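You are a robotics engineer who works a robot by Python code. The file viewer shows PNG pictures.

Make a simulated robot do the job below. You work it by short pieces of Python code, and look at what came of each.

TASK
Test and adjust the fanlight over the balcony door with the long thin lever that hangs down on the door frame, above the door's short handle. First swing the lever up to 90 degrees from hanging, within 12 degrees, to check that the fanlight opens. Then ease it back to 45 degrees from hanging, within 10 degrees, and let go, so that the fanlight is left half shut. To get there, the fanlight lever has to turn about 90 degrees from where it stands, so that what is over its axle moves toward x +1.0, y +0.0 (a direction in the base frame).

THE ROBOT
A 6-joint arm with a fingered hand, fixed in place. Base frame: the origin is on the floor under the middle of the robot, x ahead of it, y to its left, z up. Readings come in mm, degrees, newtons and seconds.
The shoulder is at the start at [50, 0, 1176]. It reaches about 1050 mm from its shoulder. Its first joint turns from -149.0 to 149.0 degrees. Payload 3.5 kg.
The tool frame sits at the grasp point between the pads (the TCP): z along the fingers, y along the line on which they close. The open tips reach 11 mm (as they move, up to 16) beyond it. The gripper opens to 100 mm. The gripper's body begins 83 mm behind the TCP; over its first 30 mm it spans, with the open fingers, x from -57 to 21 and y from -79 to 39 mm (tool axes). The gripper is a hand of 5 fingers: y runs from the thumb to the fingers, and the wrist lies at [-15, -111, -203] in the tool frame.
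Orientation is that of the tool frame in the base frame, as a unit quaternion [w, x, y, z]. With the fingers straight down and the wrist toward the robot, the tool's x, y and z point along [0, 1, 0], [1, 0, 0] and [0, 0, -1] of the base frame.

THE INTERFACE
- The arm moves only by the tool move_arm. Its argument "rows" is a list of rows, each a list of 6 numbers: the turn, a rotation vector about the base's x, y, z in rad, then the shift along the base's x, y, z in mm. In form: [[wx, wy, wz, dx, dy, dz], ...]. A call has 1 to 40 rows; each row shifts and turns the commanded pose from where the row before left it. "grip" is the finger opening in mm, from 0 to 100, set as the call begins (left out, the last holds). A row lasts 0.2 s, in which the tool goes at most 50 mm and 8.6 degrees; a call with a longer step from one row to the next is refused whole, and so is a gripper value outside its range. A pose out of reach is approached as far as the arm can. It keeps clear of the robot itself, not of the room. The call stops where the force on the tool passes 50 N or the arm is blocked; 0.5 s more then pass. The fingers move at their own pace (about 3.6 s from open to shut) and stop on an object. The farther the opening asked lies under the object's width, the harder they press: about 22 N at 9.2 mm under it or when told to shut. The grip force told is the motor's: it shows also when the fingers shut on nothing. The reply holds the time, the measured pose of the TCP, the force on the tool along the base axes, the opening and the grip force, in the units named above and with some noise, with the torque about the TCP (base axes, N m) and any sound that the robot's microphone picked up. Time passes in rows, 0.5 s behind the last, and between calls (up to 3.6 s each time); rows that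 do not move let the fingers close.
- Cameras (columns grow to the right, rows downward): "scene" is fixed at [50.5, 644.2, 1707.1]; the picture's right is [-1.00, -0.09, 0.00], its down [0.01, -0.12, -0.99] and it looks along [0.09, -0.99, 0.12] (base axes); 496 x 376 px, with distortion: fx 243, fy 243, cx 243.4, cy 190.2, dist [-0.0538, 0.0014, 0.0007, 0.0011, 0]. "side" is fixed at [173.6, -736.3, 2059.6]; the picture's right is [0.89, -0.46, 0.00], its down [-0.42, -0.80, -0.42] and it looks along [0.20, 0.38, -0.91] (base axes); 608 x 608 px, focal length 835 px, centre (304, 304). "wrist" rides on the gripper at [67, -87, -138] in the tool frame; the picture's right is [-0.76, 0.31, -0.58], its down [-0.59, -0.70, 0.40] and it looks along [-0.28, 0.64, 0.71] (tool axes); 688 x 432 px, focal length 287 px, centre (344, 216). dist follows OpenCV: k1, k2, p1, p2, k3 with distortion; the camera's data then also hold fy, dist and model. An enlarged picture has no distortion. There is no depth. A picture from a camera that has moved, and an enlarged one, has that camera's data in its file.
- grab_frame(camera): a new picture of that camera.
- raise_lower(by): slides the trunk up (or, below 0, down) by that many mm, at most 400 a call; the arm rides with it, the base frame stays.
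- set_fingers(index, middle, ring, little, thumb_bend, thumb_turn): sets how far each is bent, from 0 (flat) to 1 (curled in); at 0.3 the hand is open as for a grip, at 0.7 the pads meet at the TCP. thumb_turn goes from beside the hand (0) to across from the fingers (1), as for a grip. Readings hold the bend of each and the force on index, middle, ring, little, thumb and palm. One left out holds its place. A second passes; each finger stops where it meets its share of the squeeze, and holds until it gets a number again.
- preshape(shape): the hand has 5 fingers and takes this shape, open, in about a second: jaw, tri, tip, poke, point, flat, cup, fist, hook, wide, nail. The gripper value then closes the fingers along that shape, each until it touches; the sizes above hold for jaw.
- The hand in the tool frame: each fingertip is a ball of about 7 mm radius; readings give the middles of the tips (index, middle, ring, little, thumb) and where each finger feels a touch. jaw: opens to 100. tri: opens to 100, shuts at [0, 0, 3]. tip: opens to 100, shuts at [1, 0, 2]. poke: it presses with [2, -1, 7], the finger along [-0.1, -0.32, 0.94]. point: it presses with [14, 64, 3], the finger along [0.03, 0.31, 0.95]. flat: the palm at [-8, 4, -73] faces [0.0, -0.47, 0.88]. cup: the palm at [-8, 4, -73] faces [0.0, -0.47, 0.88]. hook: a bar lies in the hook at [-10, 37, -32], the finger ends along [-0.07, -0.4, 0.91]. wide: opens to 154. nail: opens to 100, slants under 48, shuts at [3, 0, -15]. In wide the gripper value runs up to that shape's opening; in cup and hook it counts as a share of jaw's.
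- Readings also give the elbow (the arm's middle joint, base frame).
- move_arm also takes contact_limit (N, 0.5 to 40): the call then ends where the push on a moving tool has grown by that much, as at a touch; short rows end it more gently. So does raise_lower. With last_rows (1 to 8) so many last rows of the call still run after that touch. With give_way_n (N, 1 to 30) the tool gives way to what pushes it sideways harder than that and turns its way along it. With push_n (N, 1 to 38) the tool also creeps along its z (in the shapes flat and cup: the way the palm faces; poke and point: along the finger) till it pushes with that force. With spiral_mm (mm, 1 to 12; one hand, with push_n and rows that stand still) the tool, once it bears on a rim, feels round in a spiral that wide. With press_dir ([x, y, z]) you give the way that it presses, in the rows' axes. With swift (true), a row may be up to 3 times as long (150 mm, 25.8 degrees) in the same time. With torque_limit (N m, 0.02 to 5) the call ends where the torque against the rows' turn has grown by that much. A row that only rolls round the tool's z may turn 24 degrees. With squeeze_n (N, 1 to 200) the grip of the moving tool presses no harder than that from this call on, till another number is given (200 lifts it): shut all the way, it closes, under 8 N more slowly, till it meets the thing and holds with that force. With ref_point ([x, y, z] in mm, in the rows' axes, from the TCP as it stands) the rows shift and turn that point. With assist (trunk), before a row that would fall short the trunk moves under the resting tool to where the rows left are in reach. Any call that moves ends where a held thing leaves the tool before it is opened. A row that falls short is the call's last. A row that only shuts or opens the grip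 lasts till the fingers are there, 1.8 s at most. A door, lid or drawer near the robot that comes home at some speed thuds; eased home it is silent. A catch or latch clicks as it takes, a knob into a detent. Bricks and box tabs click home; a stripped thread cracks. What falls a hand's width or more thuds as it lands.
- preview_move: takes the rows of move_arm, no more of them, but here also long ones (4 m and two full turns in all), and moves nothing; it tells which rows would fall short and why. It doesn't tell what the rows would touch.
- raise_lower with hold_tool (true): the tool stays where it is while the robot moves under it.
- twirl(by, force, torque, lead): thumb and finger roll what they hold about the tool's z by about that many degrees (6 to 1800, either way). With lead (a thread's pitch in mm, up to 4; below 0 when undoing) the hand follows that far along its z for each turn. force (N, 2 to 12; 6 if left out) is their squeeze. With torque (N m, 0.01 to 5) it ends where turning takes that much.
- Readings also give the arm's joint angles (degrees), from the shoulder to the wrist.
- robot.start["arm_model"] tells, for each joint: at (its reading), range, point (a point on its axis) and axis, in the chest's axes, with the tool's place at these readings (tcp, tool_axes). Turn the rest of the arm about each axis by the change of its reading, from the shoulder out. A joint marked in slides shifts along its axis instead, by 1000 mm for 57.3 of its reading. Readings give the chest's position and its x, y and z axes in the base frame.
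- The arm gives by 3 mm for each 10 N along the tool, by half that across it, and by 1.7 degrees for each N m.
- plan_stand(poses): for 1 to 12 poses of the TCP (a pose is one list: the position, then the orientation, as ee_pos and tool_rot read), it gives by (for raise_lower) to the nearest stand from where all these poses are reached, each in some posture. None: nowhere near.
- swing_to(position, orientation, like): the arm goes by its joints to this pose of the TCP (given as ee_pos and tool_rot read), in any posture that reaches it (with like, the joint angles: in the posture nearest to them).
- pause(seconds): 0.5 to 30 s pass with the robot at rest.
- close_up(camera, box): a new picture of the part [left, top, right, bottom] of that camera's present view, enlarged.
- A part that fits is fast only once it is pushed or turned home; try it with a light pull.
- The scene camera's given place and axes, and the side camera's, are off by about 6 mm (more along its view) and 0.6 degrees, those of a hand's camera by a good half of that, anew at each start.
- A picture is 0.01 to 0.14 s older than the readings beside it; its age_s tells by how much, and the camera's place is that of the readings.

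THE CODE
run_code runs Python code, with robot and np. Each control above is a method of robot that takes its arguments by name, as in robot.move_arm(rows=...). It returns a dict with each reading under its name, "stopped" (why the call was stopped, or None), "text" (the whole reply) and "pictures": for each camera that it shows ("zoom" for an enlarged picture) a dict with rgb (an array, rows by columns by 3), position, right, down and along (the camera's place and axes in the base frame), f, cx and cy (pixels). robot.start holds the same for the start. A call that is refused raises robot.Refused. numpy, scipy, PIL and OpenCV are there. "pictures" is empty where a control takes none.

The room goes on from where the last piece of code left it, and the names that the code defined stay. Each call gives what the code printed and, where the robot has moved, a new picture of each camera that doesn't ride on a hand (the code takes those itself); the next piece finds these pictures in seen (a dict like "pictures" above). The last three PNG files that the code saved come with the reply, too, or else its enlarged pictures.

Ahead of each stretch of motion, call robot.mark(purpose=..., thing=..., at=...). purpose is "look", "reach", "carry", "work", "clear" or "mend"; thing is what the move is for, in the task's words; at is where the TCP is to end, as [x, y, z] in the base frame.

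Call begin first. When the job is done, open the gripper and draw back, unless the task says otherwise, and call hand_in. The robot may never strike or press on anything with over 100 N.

Request:
begin()

```text
The code runs in /workdir/runs/start0.
time: 0.0
ee_pos: [414.6, -459.6, 1544.9]
tool_rot: [-0.001, 0.707, 0.707, -0.001]
force: [0.0, 0.0, 0.1]
moment: [-0.01, -0.01, 0.0]
gripper_width: 100.0
finger_force: 0.0
shape: jaw
bend: [0.3, 0.3, 0.3, 0.3, 0.3, 0.98]
finger forces: [0.0, 0.1, 0.0, 0.0, 0.0, 0.0]
fingertips: [[5.9, 55.3, -0.4], [-10.7, 57.3, 3.8], [-27.8, 57.2, -0.4], [-42.5, 52.8, -21.1], [0.0, -58.1, 3.3]]
joint angles: [61.9, 136.8, 0.0, 17.5, 35.2, -112.8, -40.9]
elbow: [270.0, -414.2, 1676.6]
trunk travel left (down, up): [-671.0, 39.0]
chest position: [1.2, -0.9, 1175.4]
chest axes: [[1.0, -0.0002, -0.0001], [0.0002, 1.0, 0.0005], [0.0001, -0.0005, 1.0]]
at 0 s; pictures: scene, side
```

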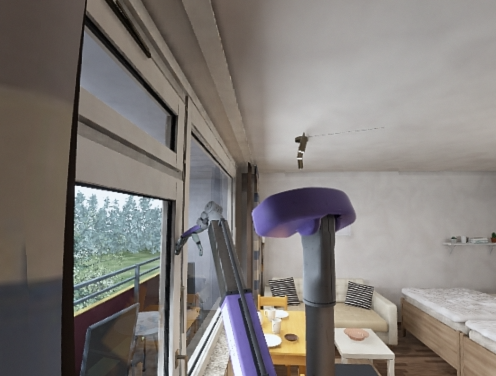

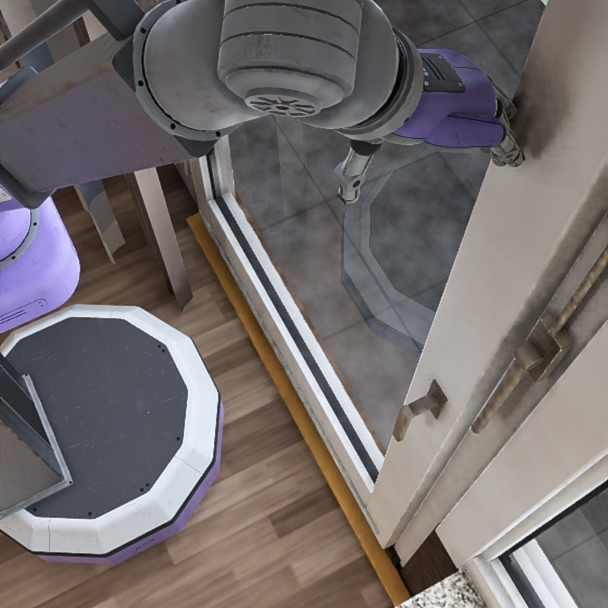

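```python
print(robot.start.keys())
print(robot.start['arm_model'])
for k,v in robot.start['pictures'].items():
    print(k,{a:b for a,b in v.items() if a!='rgb'})
from PIL import Image
r=robot.close_up(camera='side',box=[370,250,608,488]); z1=r['pictures']['zoom']; print({a:b for a,b in z1.items() if a!='rgb'}, z1['rgb'].shape)
Image.fromarray(z1['rgb']).save('z1.png')
r=robot.close_up(camera='scene',box=[120,190,270,376]); z2=r['pictures']['zoom']; print({a:b for a,b in z2.items() if a!='rgb'}, z2['rgb'].shape)
Image.fromarray(z2['rgb']).save('z2.png')
r=robot.grab_frame(camera='wrist'); w0=r['pictures']['wrist']; print({a:b for a,b in w0.items() if a!='rgb'})
Image.fromarray(w0['rgb']).save('w0.png')
```

```text
dict_keys(['stopped', 'text', 'time', 'ee_pos', 'tool_rot', 'force', 'moment', 'gripper_width', 'finger_force', 'shape', 'bend', 'finger forces', 'fingertips', 'joint angles', 'elbow', 'trunk travel left (down, up)', 'chest position', 'chest axes', 'pictures', 'arm_model'])
{'at': [61.89, 136.8, 0.0, 17.54, 35.17, -112.83, -40.92], 'range': [[-147.0, 147.0], [38.0, 138.0], [0.0, 0.0], [0.0, 19.0], [-164.0, 164.0], [-115.0, 115.0], [-172.0, 172.0]], 'point': [[49.9, 0.5, -129.7], [49.9, 0.5, 0.3], [166.0, -216.7, 262.9], [271.1, -413.4, 500.7], [271.1, -413.4, 500.7], [303.4, -473.8, 573.6], [342.5, -473.8, 521.7]], 'axis': [[0.0001, -0.0005, -1.0], [-0.8821, -0.4711, 0.0002], [0.0, 0.0, 0.0], [0.3224, -0.6034, 0.7293], [0.3224, -0.6034, 0.7293], [-0.5232, -0.7557, -0.3939], [0.602, -0.0005, -0.7985]], 'slides': [False, False, False, True, False, False, False], 'tcp': [414.6, -458.9, 370.7], 'tool_axes': [[0.0003, 1.0, -0.0005], [1.0, -0.0003, 0.0002], [0.0002, -0.0005, -1.0]]}
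scene {'position': array([  50.5,  644.2, 1707.1]), 'right': array([-0.9961, -0.088 ,  0.    ]), 'down': array([ 0.0102, -0.1152, -0.9933]), 'along': array([ 0.0874, -0.9894,  0.1156]), 'f': 243.0, 'cx': 243.4, 'cy': 190.2, 'fy': 243.0, 'dist': array([-0.0538,  0.0014,  0.0007,  0.0011,  0.    ]), 'model': 'radial', 'age_s': 0.054}
wrist {'position': array([ 328.4, -394.3, 1681.5]), 'right': array([ 0.3072, -0.7569,  0.5768]), 'down': array([-0.7023, -0.5894, -0.3993]), 'along': array([ 0.6422, -0.2824, -0.7126]), 'f': 286.7, 'cx': 344.0, 'cy': 216.0, 'age_s': 0.029}
side {'position': array([ 173.6, -736.3, 2059.6]), 'right': array([ 0.8866, -0.4626,  0.    ]), 'down': array([-0.4188, -0.8027, -0.4247]), 'along': array([ 0.1964,  0.3765, -0.9053]), 'f': 835.2, 'cx': 304.0, 'cy': 304.0, 'age_s': 0.026}
{'position': array([ 173.6, -736.3, 2059.6]), 'right': array([ 0.8866, -0.4626,  0.    ]), 'down': array([-0.4188, -0.8027, -0.4247]), 'along': array([ 0.1964,  0.3765, -0.9053]), 'f': 2133.7, 'cx': -168.6, 'cy': 137.9, 'age_s': 0.026} (608, 608, 3)
{'position': array([  50.5,  644.2, 1707.1]), 'right': array([-0.9961, -0.088 ,  0.    ]), 'down': array([ 0.0102, -0.1152, -0.9933]), 'along': array([ 0.0874, -0.9894,  0.1156]), 'f': 466.4, 'cx': 346.5, 'cy': 0.5, 'age_s': 0.054} (375, 496, 3)
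{'position': array([ 328.4, -394.3, 1681.5]), 'right': array([ 0.3072, -0.7569,  0.5768]), 'down': array([-0.7023, -0.5894, -0.3993]), 'along': array([ 0.6422, -0.2824, -0.7126]), 'f': 286.7, 'cx': 344.0, 'cy': 216.0, 'age_s': 0.029}
at 0 s; pictures: z1.png, z2.png, w0.png
```

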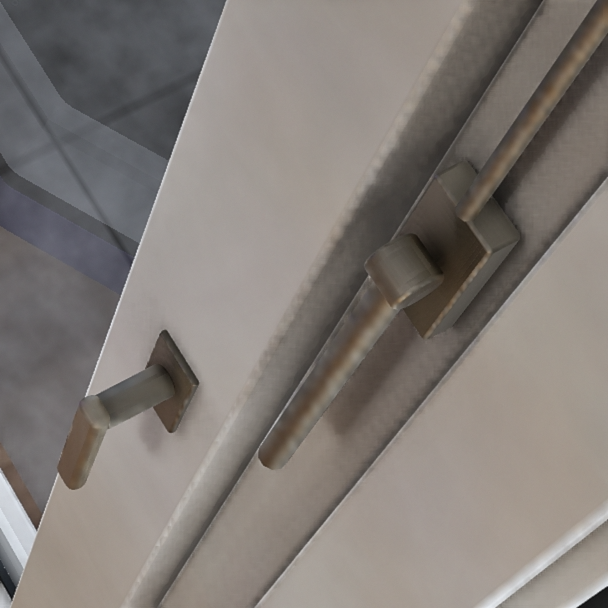

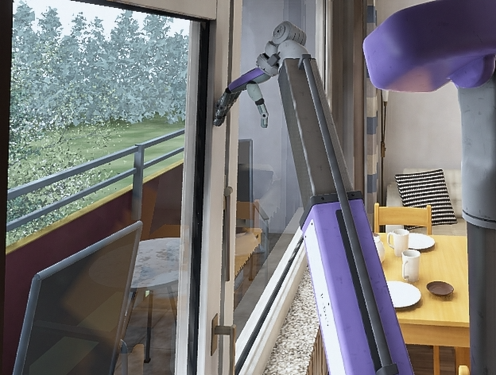

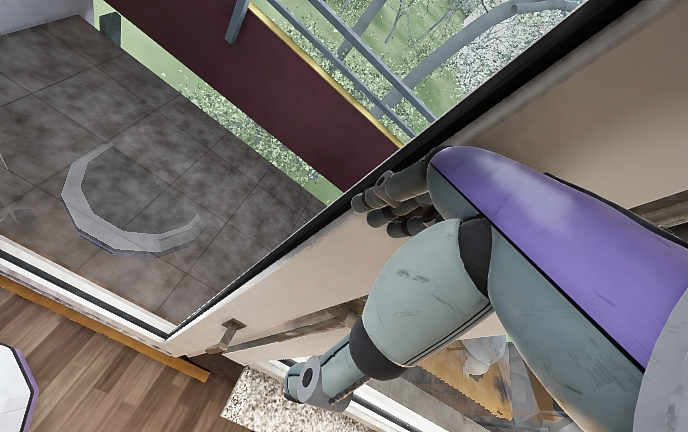

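```python
def info(p): return {a:b for a,b in p.items() if a!='rgb'}
r=robot.close_up(camera='side',box=[455,310,585,440]); z1=r['pictures']['zoom']; print(info(z1), z1['rgb'].shape)
Image.fromarray(z1['rgb']).resize((1216,1216),Image.BICUBIC).save('z1.png')
r=robot.close_up(camera='scene',box=[150,275,220,345]); z2=r['pictures']['zoom']; print(info(z2), z2['rgb'].shape)
Image.fromarray(z2['rgb']).resize((z2['rgb'].shape[1]*2,z2['rgb'].shape[0]*2),Image.BICUBIC).save('z2.png')
r=robot.close_up(camera='wrist',box=[200,275,380,385]); z3=r['pictures']['zoom']; print(info(z3), z3['rgb'].shape)
Image.fromarray(z3['rgb']).resize((z3['rgb'].shape[1]*2,z3['rgb'].shape[0]*2),Image.BICUBIC).save('z3.png')
```

```text
{'position': array([ 173.6, -736.3, 2059.6]), 'right': array([ 0.8866, -0.4626,  0.    ]), 'down': array([-0.4188, -0.8027, -0.4247]), 'along': array([ 0.1964,  0.3765, -0.9053]), 'f': 3906.3, 'cx': -706.2, 'cy': -28.1, 'age_s': 0.026} (608, 608, 3)
{'position': array([  50.5,  644.2, 1707.1]), 'right': array([-0.9961, -0.088 ,  0.    ]), 'down': array([ 0.0102, -0.1152, -0.9933]), 'along': array([ 0.0874, -0.9894,  0.1156]), 'f': 1227.0, 'cx': 551.2, 'cy': -431.1, 'age_s': 0.054} (375, 496, 3)
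{'position': array([ 328.4, -394.3, 1681.5]), 'right': array([ 0.3072, -0.7569,  0.5768]), 'down': array([-0.7023, -0.5894, -0.3993]), 'along': array([ 0.6422, -0.2824, -0.7126]), 'f': 1095.7, 'cx': 550.4, 'cy': -219.7, 'age_s': 0.029} (432, 688, 3)
at 0 s; pictures: z1.png, z2.png, z3.png
```

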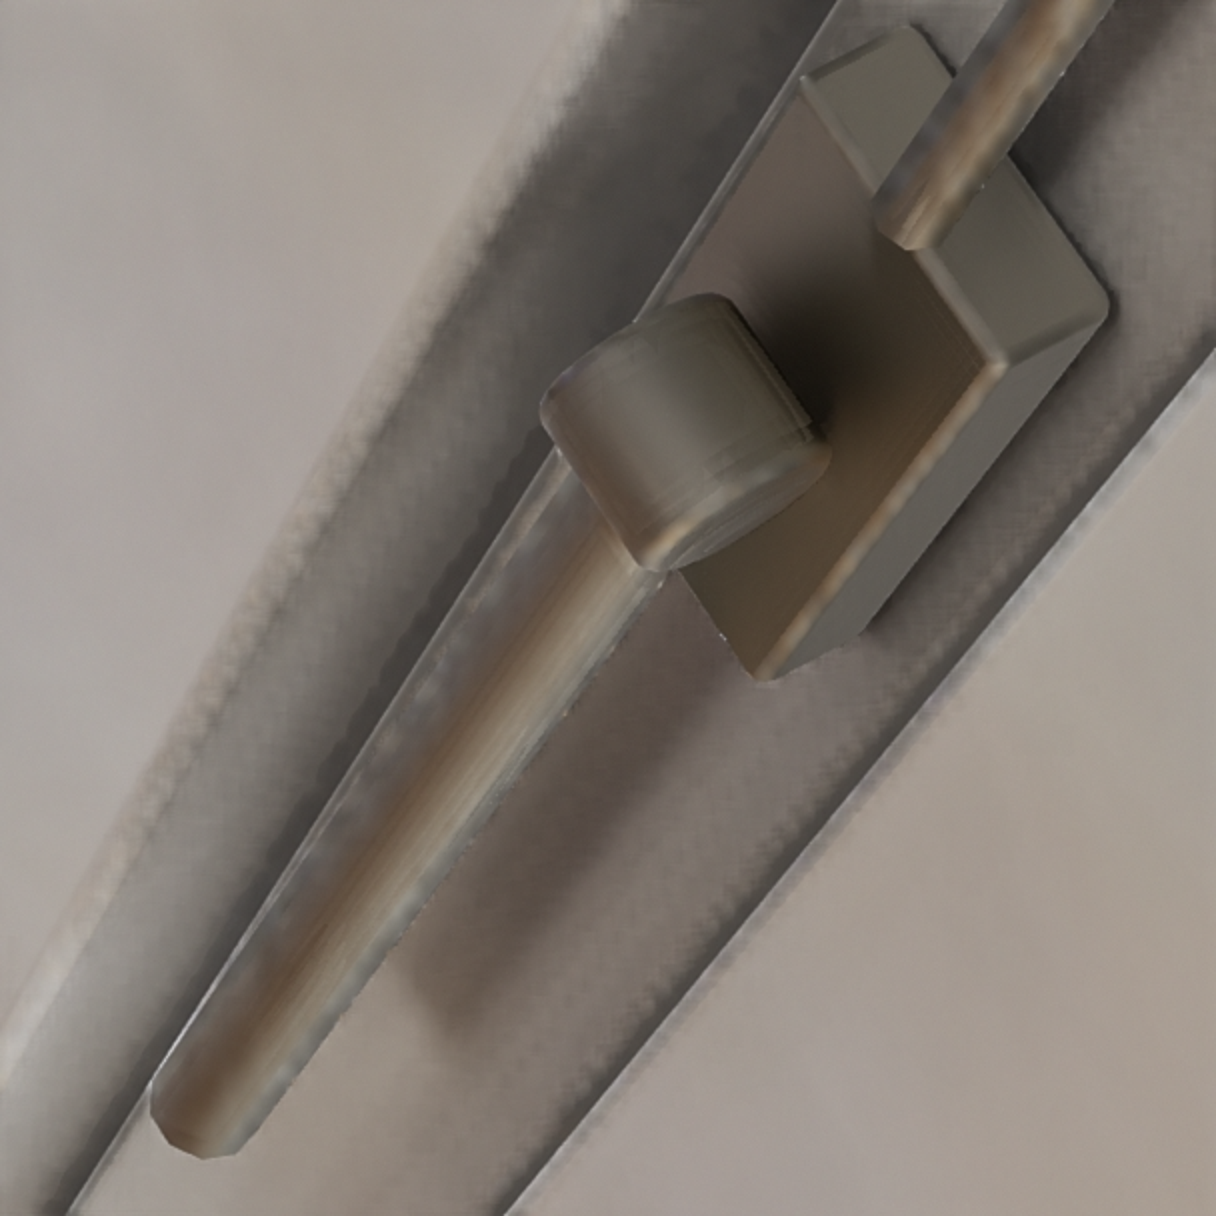

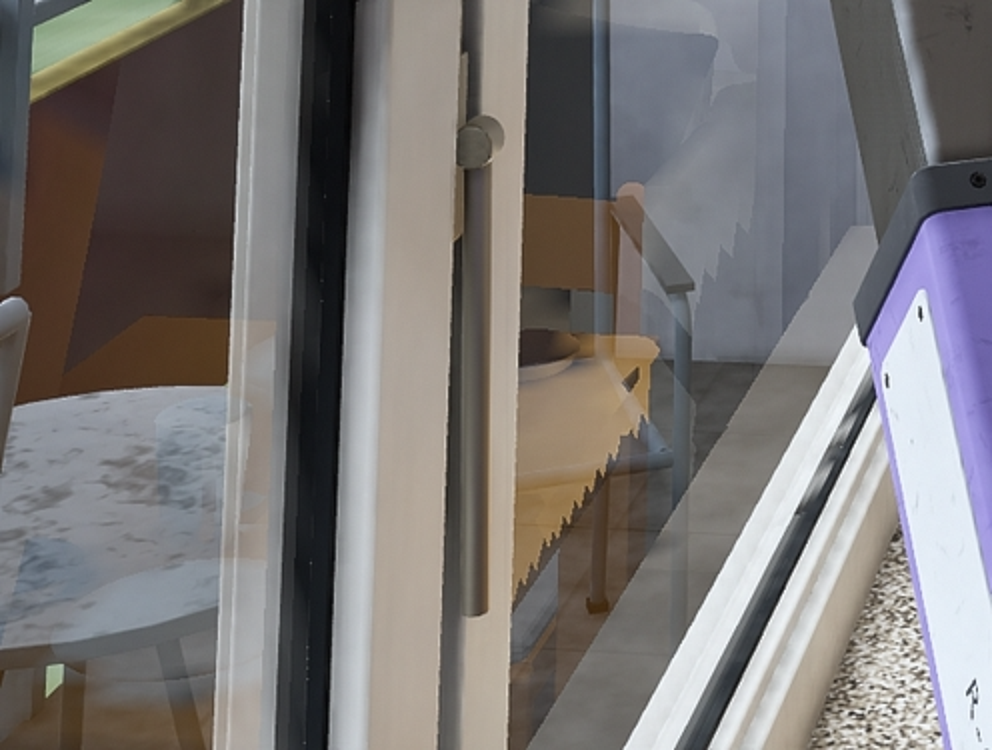

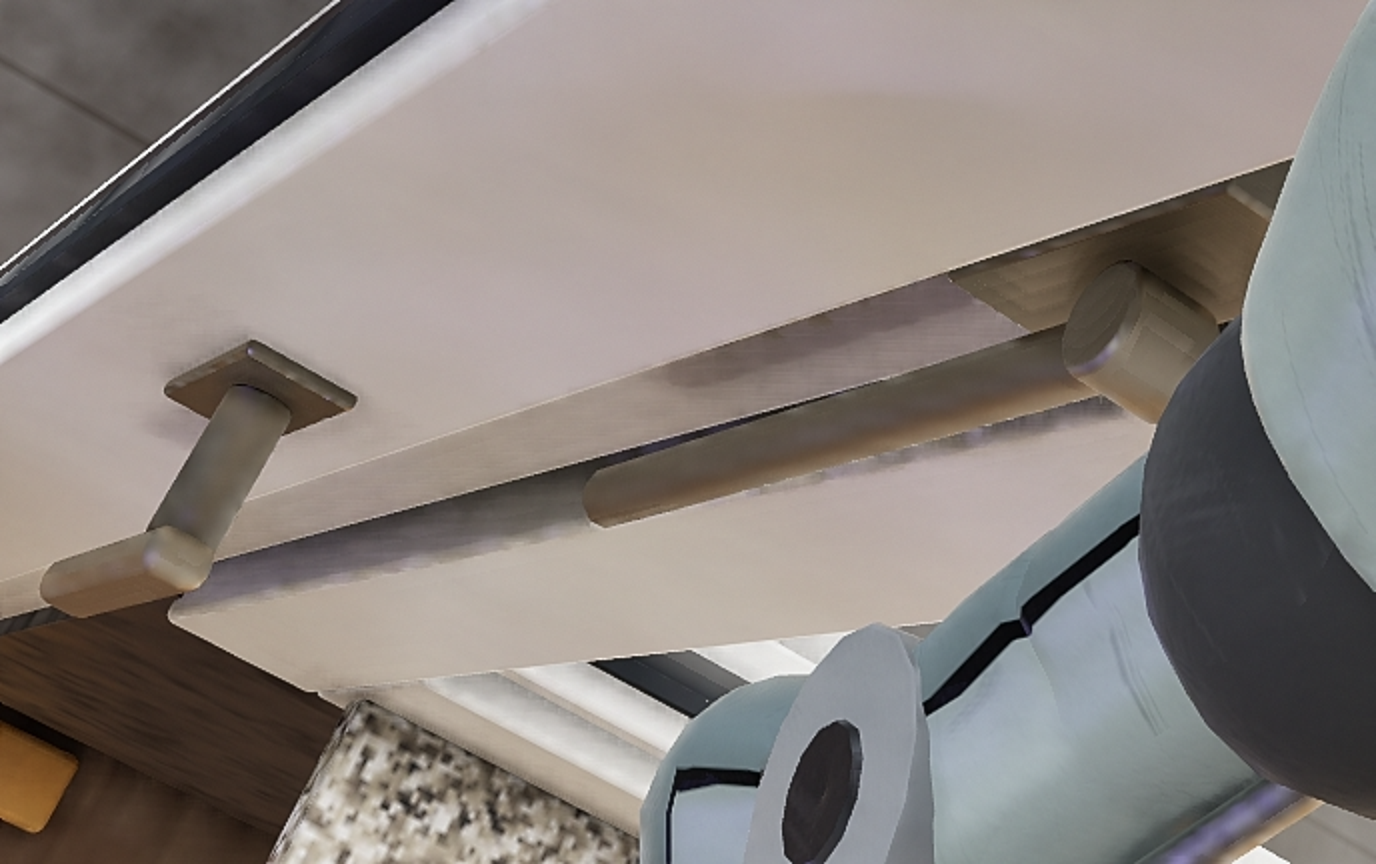

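```python
def ray(p,u,v,s=1):
    u=u/s; v=v/s
    d=p['along']+p['right']*(u-p['cx'])/p['f']+p['down']*(v-p['cy'])/p['f']
    return np.array(p['position'],float), d/np.linalg.norm(d)
def tri(rs):
    A=np.zeros((3,3));b=np.zeros(3)
    for o,d in rs:
        M=np.eye(3)-np.outer(d,d);A+=M;b+=M@o
    x=np.linalg.solve(A,b)
    return x.round(1),[round(float(np.linalg.norm(np.cross(x-o,d))),1) for o,d in rs]
def proj(p,X,s=1):
    d=np.array(X,float)-p['position']
    z=d@p['along']
    return np.array([p['cx']+p['f']*(d@p['right'])/z,p['cy']+p['f']*(d@p['down'])/z])*s
def onplane(r,ax,val):
    o,d=r; return (o+d*(val-o[ax])/d[ax]).round(1)
hub=[ray(z1,686,432,2),ray(z2,481,142,2),ray(z3,1145,340,2)]
tip=[ray(z1,205,1108,2),ray(z2,475,612,2),ray(z3,610,495,2)]
for n,rs in (('hub',hub),('tip',tip)):
    print(n,tri(rs),tri(rs[:2]),tri([rs[0],rs[2]]),tri(rs[1:]))
print('plate top +y front',tri([ray(z1,803,80,2),ray(z3,1228,188,2)]))
print('plate top -y front',tri([ray(z1,1000,365,2),ray(z2,468,52,2)]))
print('plate bot -y front',tri([ray(z1,762,682,2),ray(z2,462,232,2)]))
zz=robot.close_up(camera='side',box=[370,250,608,488])['pictures']['zoom']
print('handle plate top +y',tri([ray(zz,164,331),ray(z3,252,343,2)]))
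print('handle plate top -y',tri([ray(zz,197,383),ray(z3,355,401,2)]))
print('handle elbow',tri([ray(zz,93,410),ray(z3,178,558,2)]))
print('handle tip',tri([ray(zz,70,476),ray(z3,62,592,2)]))
```

```text
hub (array([ 476.2, -586.8, 1358.2]), [4.9, 9.2, 4.7]) (array([ 474. , -585.8, 1357. ]), [7.0, 7.0]) (array([ 478.5, -585.4, 1363.9]), [0.0, 0.0]) (array([ 476. , -591.5, 1354.3]), [6.6, 6.6])
tip (array([ 471.4, -586.6, 1138.8]), [5.0, 7.9, 4.6]) (array([ 469.3, -584.3, 1138.2]), [6.1, 6.1]) (array([ 471.7, -585.2, 1151. ]), [0.3, 0.3]) (array([ 471.6, -592.6, 1133.1]), [5.3, 5.3])
plate top +y front (array([ 491.1, -569.4, 1400.9]), [0.4, 0.4])
plate top -y front (array([ 486.8, -601.9, 1395.7]), [6.4, 6.4])
plate bot -y front (array([ 487.2, -601.4, 1308.8]), [6.4, 6.4])
handle plate top +y (array([ 474.5, -501.4, 1102.9]), [0.1, 0.1])
handle plate top -y (array([ 474.4, -530.8, 1103.5]), [0.0, 0.0])
handle elbow (array([ 429.3, -515.7, 1085.9]), [0.3, 0.3])
handle tip (array([ 429. , -515.6,  973.7]), [0.5, 0.5])
at 0 s; pictures: 008_zoom.png
```

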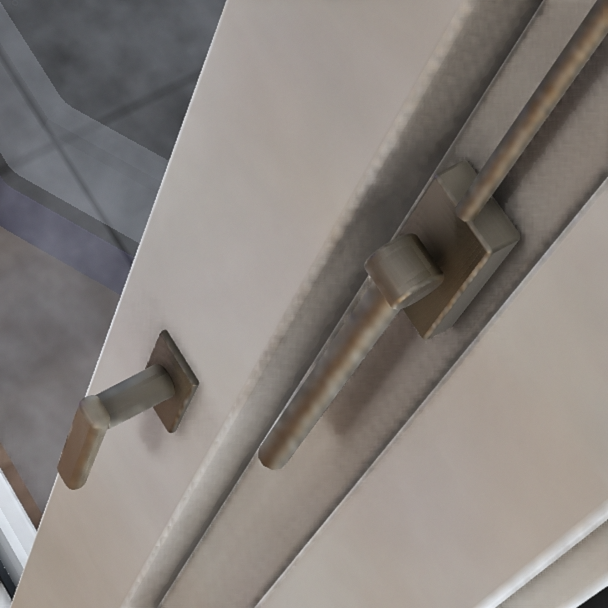

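```python
def vplane(p,a,b,s):
    o,d1=ray(p,*a,s);o,d2=ray(p,*b,s);n=np.cross(d1,d2);n/=np.linalg.norm(n);return n,n@o
def vline(P,Q,zs=(1100,1350)):
    out=[]
    for z in zs:
        A=np.array([P[0][:2],Q[0][:2]]);b=np.array([P[1]-P[0][2]*z,Q[1]-Q[0][2]*z]);out.append(np.linalg.solve(A,b).round(1))
    return out
S1=vplane(z1,(600,0),(0,1060),2);S2=vplane(z1,(838,0),(70,1216),2);S3=vplane(z1,(1216,345),(505,1216),2)
W1=vplane(z3,(1290,160),(245,500),2);W2=vplane(z3,(890,378),(215,560),2);W3=vplane(z3,(1120,415),(175,620),2);W4=vplane(z3,(930,622),(320,692),2)
for n,P in (('S1',S1),('S2',S2),('S3',S3),('W1',W1),('W2',W2),('W3',W3),('W4',W4)): print(n,P[0].round(4))
print('S1W1',vline(S1,W1));print('S2W1',vline(S2,W1));print('S3W2',vline(S3,W2));print('S3W3',vline(S3,W3))
print('plate back top', onplane(ray(z1,912,26,2),2,1401), onplane(ray(z1,1112,305,2),2,1401),'front',onplane(ray(z1,803,80,2),2,1401),onplane(ray(z1,1000,365,2),2,1401))
LS=vplane(z1,(610,515),(200,1112),2);LW=vplane(z3,(1075,362),(600,495),2)
print('lever',vline(LS,LW,(1150,1250,1350)))
r=robot.close_up(camera='side',box=[340,340,608,608]); za=r['pictures']['zoom']
Image.fromarray(za['rgb']).resize((1216,1216),Image.BICUBIC).save('za.png')
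r=robot.close_up(camera='scene',box=[60,0,260,200]); zb0=r['pictures']['zoom']
Image.fromarray(zb0['rgb']).resize((zb0['rgb'].shape[1]*2,zb0['rgb'].shape[0]*2),Image.BICUBIC).save('zb.png')
r=robot.close_up(camera='side',box=[308,0,608,300]); zc=r['pictures']['zoom']
Image.fromarray(zc['rgb']).resize((1216,1216),Image.BICUBIC).save('zc.png')
```

```text
S1 [-0.5075  0.8616  0.003 ]
S2 [-0.4634  0.8861  0.0027]
S3 [-0.3497  0.9369  0.0031]
W1 [ 0.7276  0.686  -0.003 ]
W2 [ 0.7711  0.6367 -0.0032]
W3 [ 0.8098  0.5868 -0.0046]
W4 [ 0.8735  0.4868 -0.0051]
S1W1 [array([ 476.9, -554.3]), array([ 478.1, -554.5])]
S2W1 [array([ 489.8, -568. ]), array([ 490.9, -568.2])]
S3W2 [array([ 503.9, -609.9]), array([ 505.2, -610.2])]
S3W3 [array([ 486.1, -616.5]), array([ 487.7, -616.7])]
plate back top [ 503.5 -569.5 1401. ] [ 503.6 -601.1 1401. ] front [ 491.5 -569.4 1401. ] [ 491.2 -601.2 1401. ]
lever [array([ 472.2, -584.6]), array([ 474.6, -584.5]), array([ 476.9, -584.4])]
at 0 s; pictures: za.png, zb.png, zc.png
```

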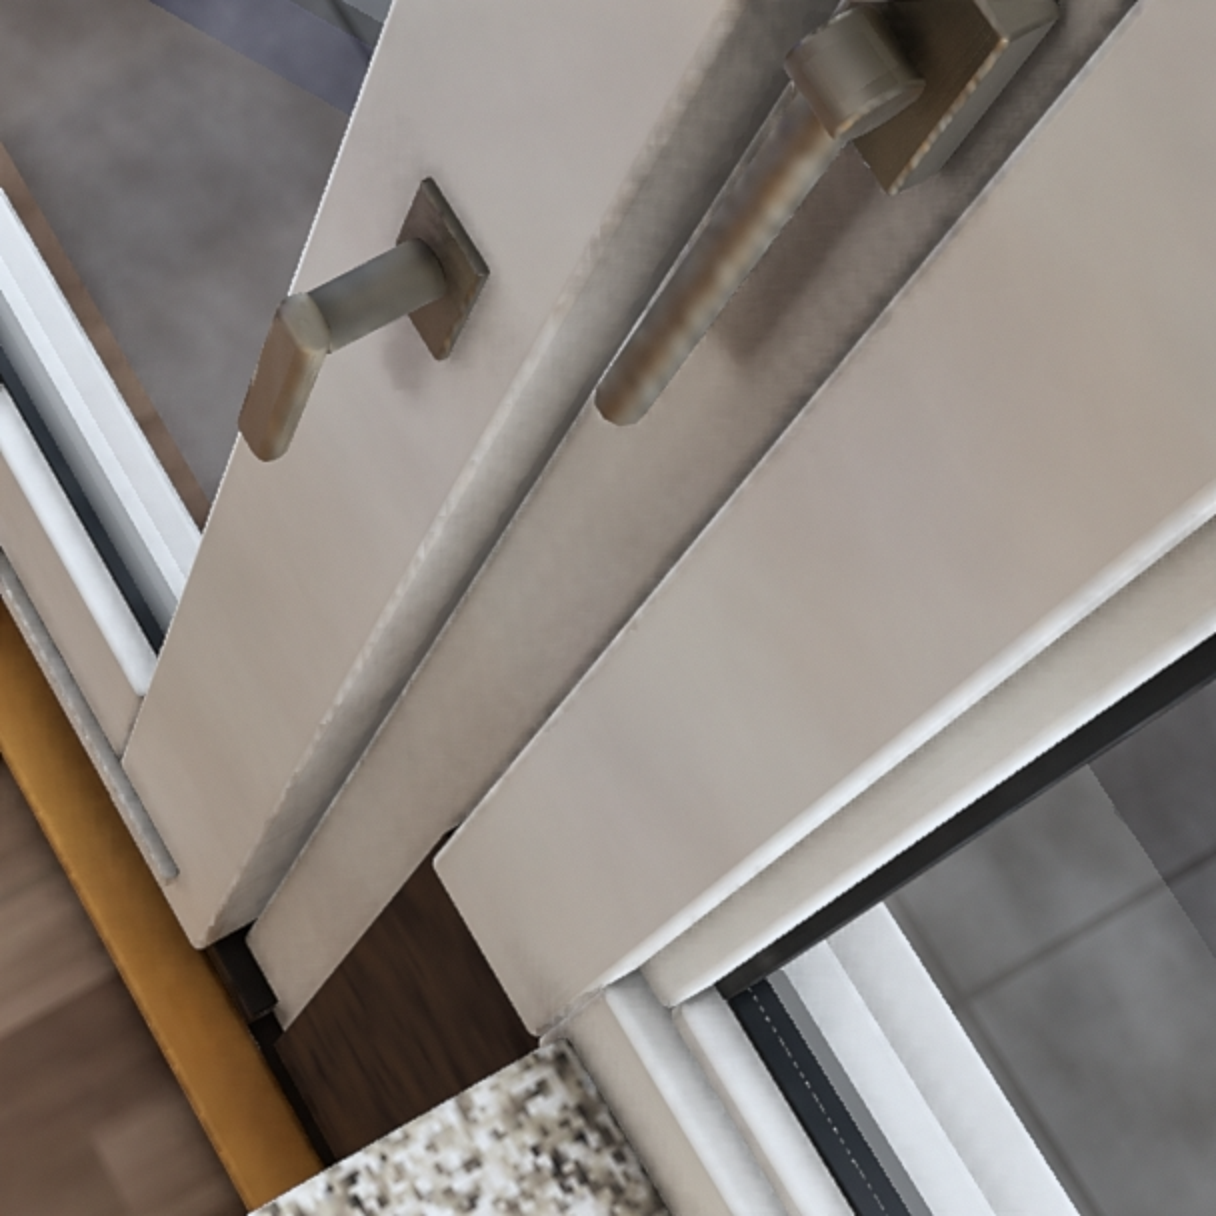

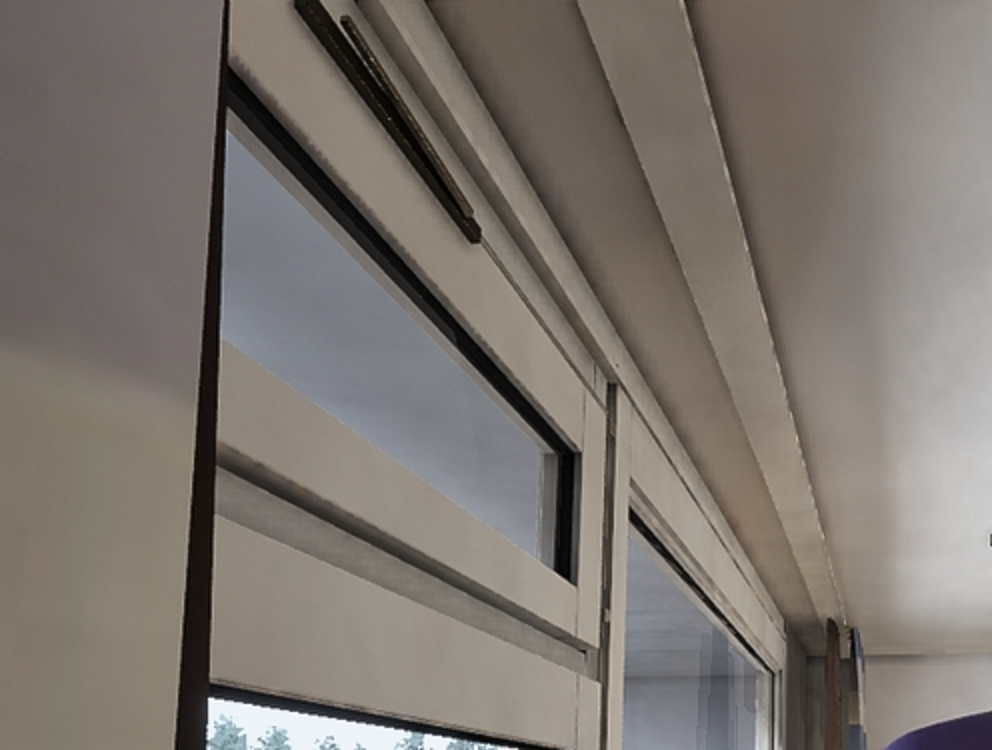

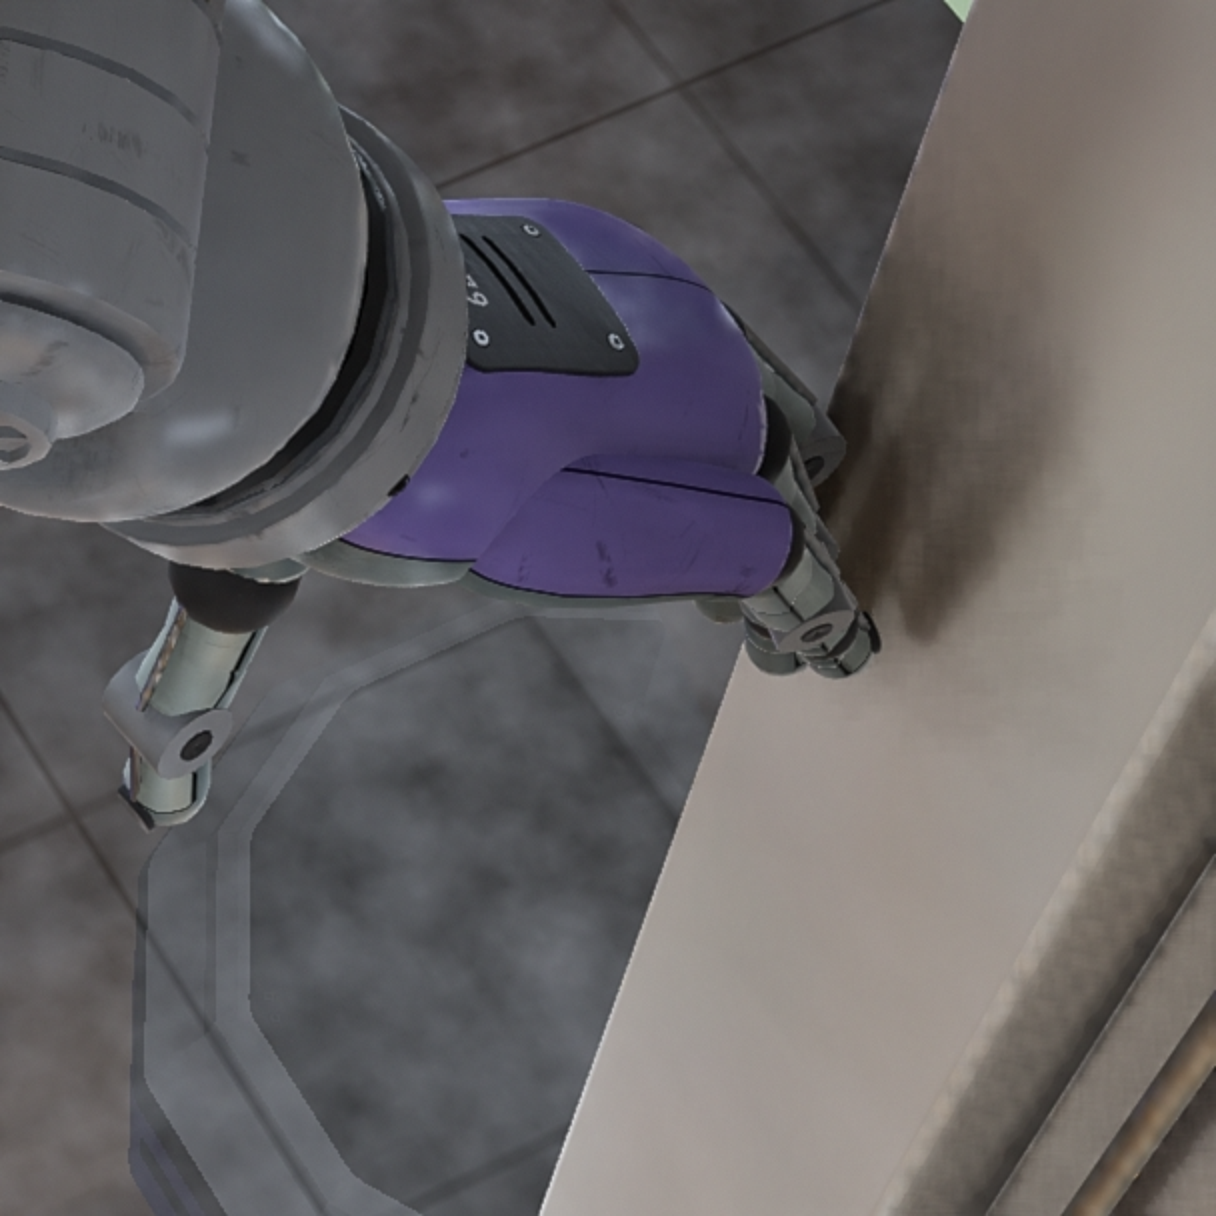

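```python
from scipy.spatial.transform import Rotation as Rot, Slerp
def q2R(q): return Rot.from_quat([q[1],q[2],q[3],q[0]])
def R2q(R):
    x,y,z,w=R.as_quat(); return [float(w),float(x),float(y),float(z)]
def rows_of(poses):
    out=[]
    for (p0,R0),(p1,R1) in zip(poses[:-1],poses[1:]):
        out.append([float(a) for a in list((R1*R0.inv()).as_rotvec())+list(np.array(p1)-np.array(p0))])
    return out
P0=np.array(robot.start['ee_pos']);R0=q2R(robot.start['tool_rot'])
RG=Rot.from_matrix(np.array([[0,0,1],[0,-1,0],[1,0,0]],float).T)
PRE=np.array([425,-585,1192.])
box=np.array([[x,y,z] for x in(-58,24) for y in(-68,67) for z in(-127,11)],float)
N=26
sl=Slerp([0,1],Rot.concatenate([R0,RG]))
poses=[]
for i in range(N+1):
    t=i/N; s=t*t*(3-2*t)
    p=P0+(PRE-P0)*s
    p[0]-=32*np.sin(np.pi*t**0.7)
    R=sl(s); poses.append((p,R))
    w=p+R.apply([-15,-111,-203]); f=w-np.array([50,0,1176]); ha=R.apply([0,.602,.7985])
    print(i,p.round(0),'maxx',(p+R.apply(box))[:,0].max().round(0),'reach',np.linalg.norm(f).round(0),'elev',np.degrees(np.arcsin(f[2]/np.linalg.norm(f))).round(1),'bend',np.degrees(np.arccos(ha@f/np.linalg.norm(f))).round(0))
rows1=rows_of(poses)
print(robot.preview_move(rows=rows1)['text'])
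HUB=np.array([478,-585,1362.])
G=np.array([478,-585,1192.])
def arc(G,RG,HUB,angs):
    return [(HUB+Rot.from_rotvec([0,np.radians(a),0]).apply(G-HUB),Rot.from_rotvec([0,np.radians(a),0])*RG) for a in angs]
allp=poses[::2]+arc(G,RG,HUB,list(range(0,100,8))+[80,70,60,45])
print(robot.preview_move(rows=rows_of(allp))['text'])
```

```text
0 [ 415. -460. 1545.] maxx 482.0 reach 786.0 elev 46.7 bend 113.0
1 [ 405. -460. 1543.] maxx 472.0 reach 781.0 elev 46.9 bend 113.0
2 [ 399. -462. 1539.] maxx 466.0 reach 776.0 elev 46.6 bend 113.0
3 [ 395. -464. 1532.] maxx 463.0 reach 768.0 elev 46.1 bend 112.0
4 [ 391. -468. 1522.] maxx 461.0 reach 759.0 elev 45.3 bend 111.0
5 [ 389. -472. 1511.] maxx 459.0 reach 747.0 elev 44.2 bend 109.0
6 [ 387. -477. 1497.] maxx 458.0 reach 734.0 elev 42.9 bend 107.0
7 [ 386. -482. 1482.] maxx 457.0 reach 719.0 elev 41.4 bend 104.0
8 [ 386. -488. 1465.] maxx 456.0 reach 703.0 elev 39.6 bend 101.0
9 [ 386. -494. 1447.] maxx 456.0 reach 685.0 elev 37.6 bend 98.0
10 [ 386. -501. 1428.] maxx 455.0 reach 667.0 elev 35.3 bend 94.0
11 [ 387. -508. 1409.] maxx 453.0 reach 648.0 elev 32.9 bend 90.0
12 [ 388. -515. 1389.] maxx 452.0 reach 629.0 elev 30.2 bend 86.0
13 [ 390. -522. 1368.] maxx 450.0 reach 610.0 elev 27.5 bend 81.0
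14 [ 392. -530. 1348.] maxx 448.0 reach 591.0 elev 24.6 bend 76.0
15 [ 394. -537. 1328.] maxx 445.0 reach 574.0 elev 21.6 bend 71.0
16 [ 396. -544. 1308.] maxx 443.0 reach 559.0 elev 18.6 bend 66.0
17 [ 399. -550. 1290.] maxx 440.0 reach 545.0 elev 15.6 bend 61.0
18 [ 402. -557. 1272.] maxx 437.0 reach 533.0 elev 12.7 bend 56.0
19 [ 405. -563. 1255.] maxx 435.0 reach 524.0 elev 10.0 bend 52.0
20 [ 407. -568. 1240.] maxx 433.0 reach 516.0 elev 7.6 bend 47.0
21 [ 410. -573. 1226.] maxx 432.0 reach 511.0 elev 5.4 bend 44.0
22 [ 413. -577. 1214.] maxx 432.0 reach 507.0 elev 3.6 bend 40.0
23 [ 416. -580. 1205.] maxx 432.0 reach 505.0 elev 2.1 bend 37.0
24 [ 419. -583. 1198.] maxx 432.0 reach 504.0 elev 1.0 bend 35.0
25 [ 422. -584. 1194.] maxx 434.0 reach 504.0 elev 0.3 bend 34.0
26 [ 425. -585. 1192.] maxx 436.0 reach 504.0 elev 0.1 bend 33.0
every row is in reach
fingertips at the last pose, as now bent (base frame): [[425.0, -640.0, 1199.0], [429.0, -642.0, 1182.0], [425.0, -642.0, 1165.0], [404.0, -638.0, 1150.0], [428.0, -527.0, 1193.0]]
every row is in reach
fingertips at the last pose, as now bent (base frame): [[362.0, -640.0, 1247.0], [353.0, -642.0, 1232.0], [338.0, -642.0, 1223.0], [312.0, -638.0, 1227.0], [360.0, -527.0, 1240.0]]
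at 0 s; pictures: scene, side
```

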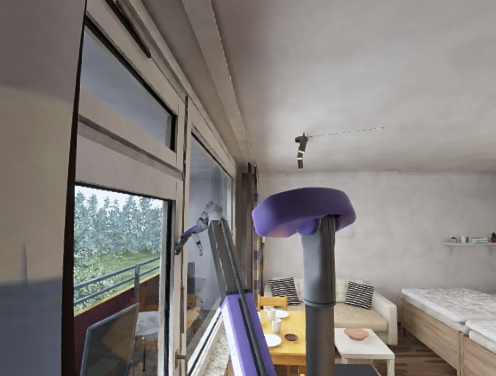

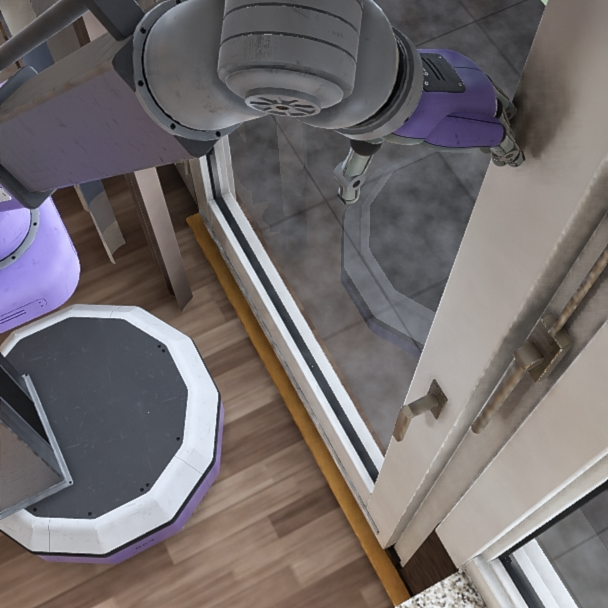

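```python
robot.mark(purpose='reach',thing='fanlight lever',at=[float(a) for a in PRE])
r=robot.move_arm(rows=rows1,grip=28)
print(r['text'])
cur=poses[-1]
w1=robot.grab_frame(camera='wrist')['pictures']['wrist']
Image.fromarray(w1['rgb']).resize((1376,864),Image.BICUBIC).save('w1.png')
s1=robot.close_up(camera='side',box=[350,300,570,520])['pictures']['zoom']
Image.fromarray(s1['rgb']).resize((1216,1216),Image.BICUBIC).save('s1.png')
c1=robot.close_up(camera='scene',box=[160,275,260,350])['pictures']['zoom']
Image.fromarray(c1['rgb']).resize((992,750),Image.BICUBIC).save('c1.png')
```

```text
time: 6.2
ee_pos: [425.7, -584.2, 1191.3]
tool_rot: [0.003, 0.707, 0.0, 0.707]
force: [0.3, -0.7, -0.1]
moment: [-0.03, 0.02, -0.01]
gripper_width: 30.1
finger_force: 0.1
shape: jaw
bend: [0.6, 0.59, 0.59, 0.59, 0.58, 1.0]
finger forces: [0.1, 0.0, 0.0, 0.0, 0.0, 0.0]
fingertips: [[6.6, 20.5, 2.8], [-10.7, 21.1, 2.5], [-26.6, 21.0, 1.8], [-42.9, 22.6, -12.0], [-0.1, -22.1, 3.3]]
joint angles: [69.7, 90.2, 0.0, 1.3, 89.8, -32.4, 0.1]
elbow: [188.8, -378.5, 1176.6]
joints allow a turn about the tool's z of: [160.0, -170.0]
trunk travel left (down, up): [-671.0, 39.0]
chest position: [1.0, -1.0, 1175.4]
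chest axes: [[1.0, 0.0, 0.0001], [0.0, 1.0, 0.0005], [-0.0001, -0.0005, 1.0]]
at 6 s; pictures: scene, side, w1.png, s1.png, c1.png
```

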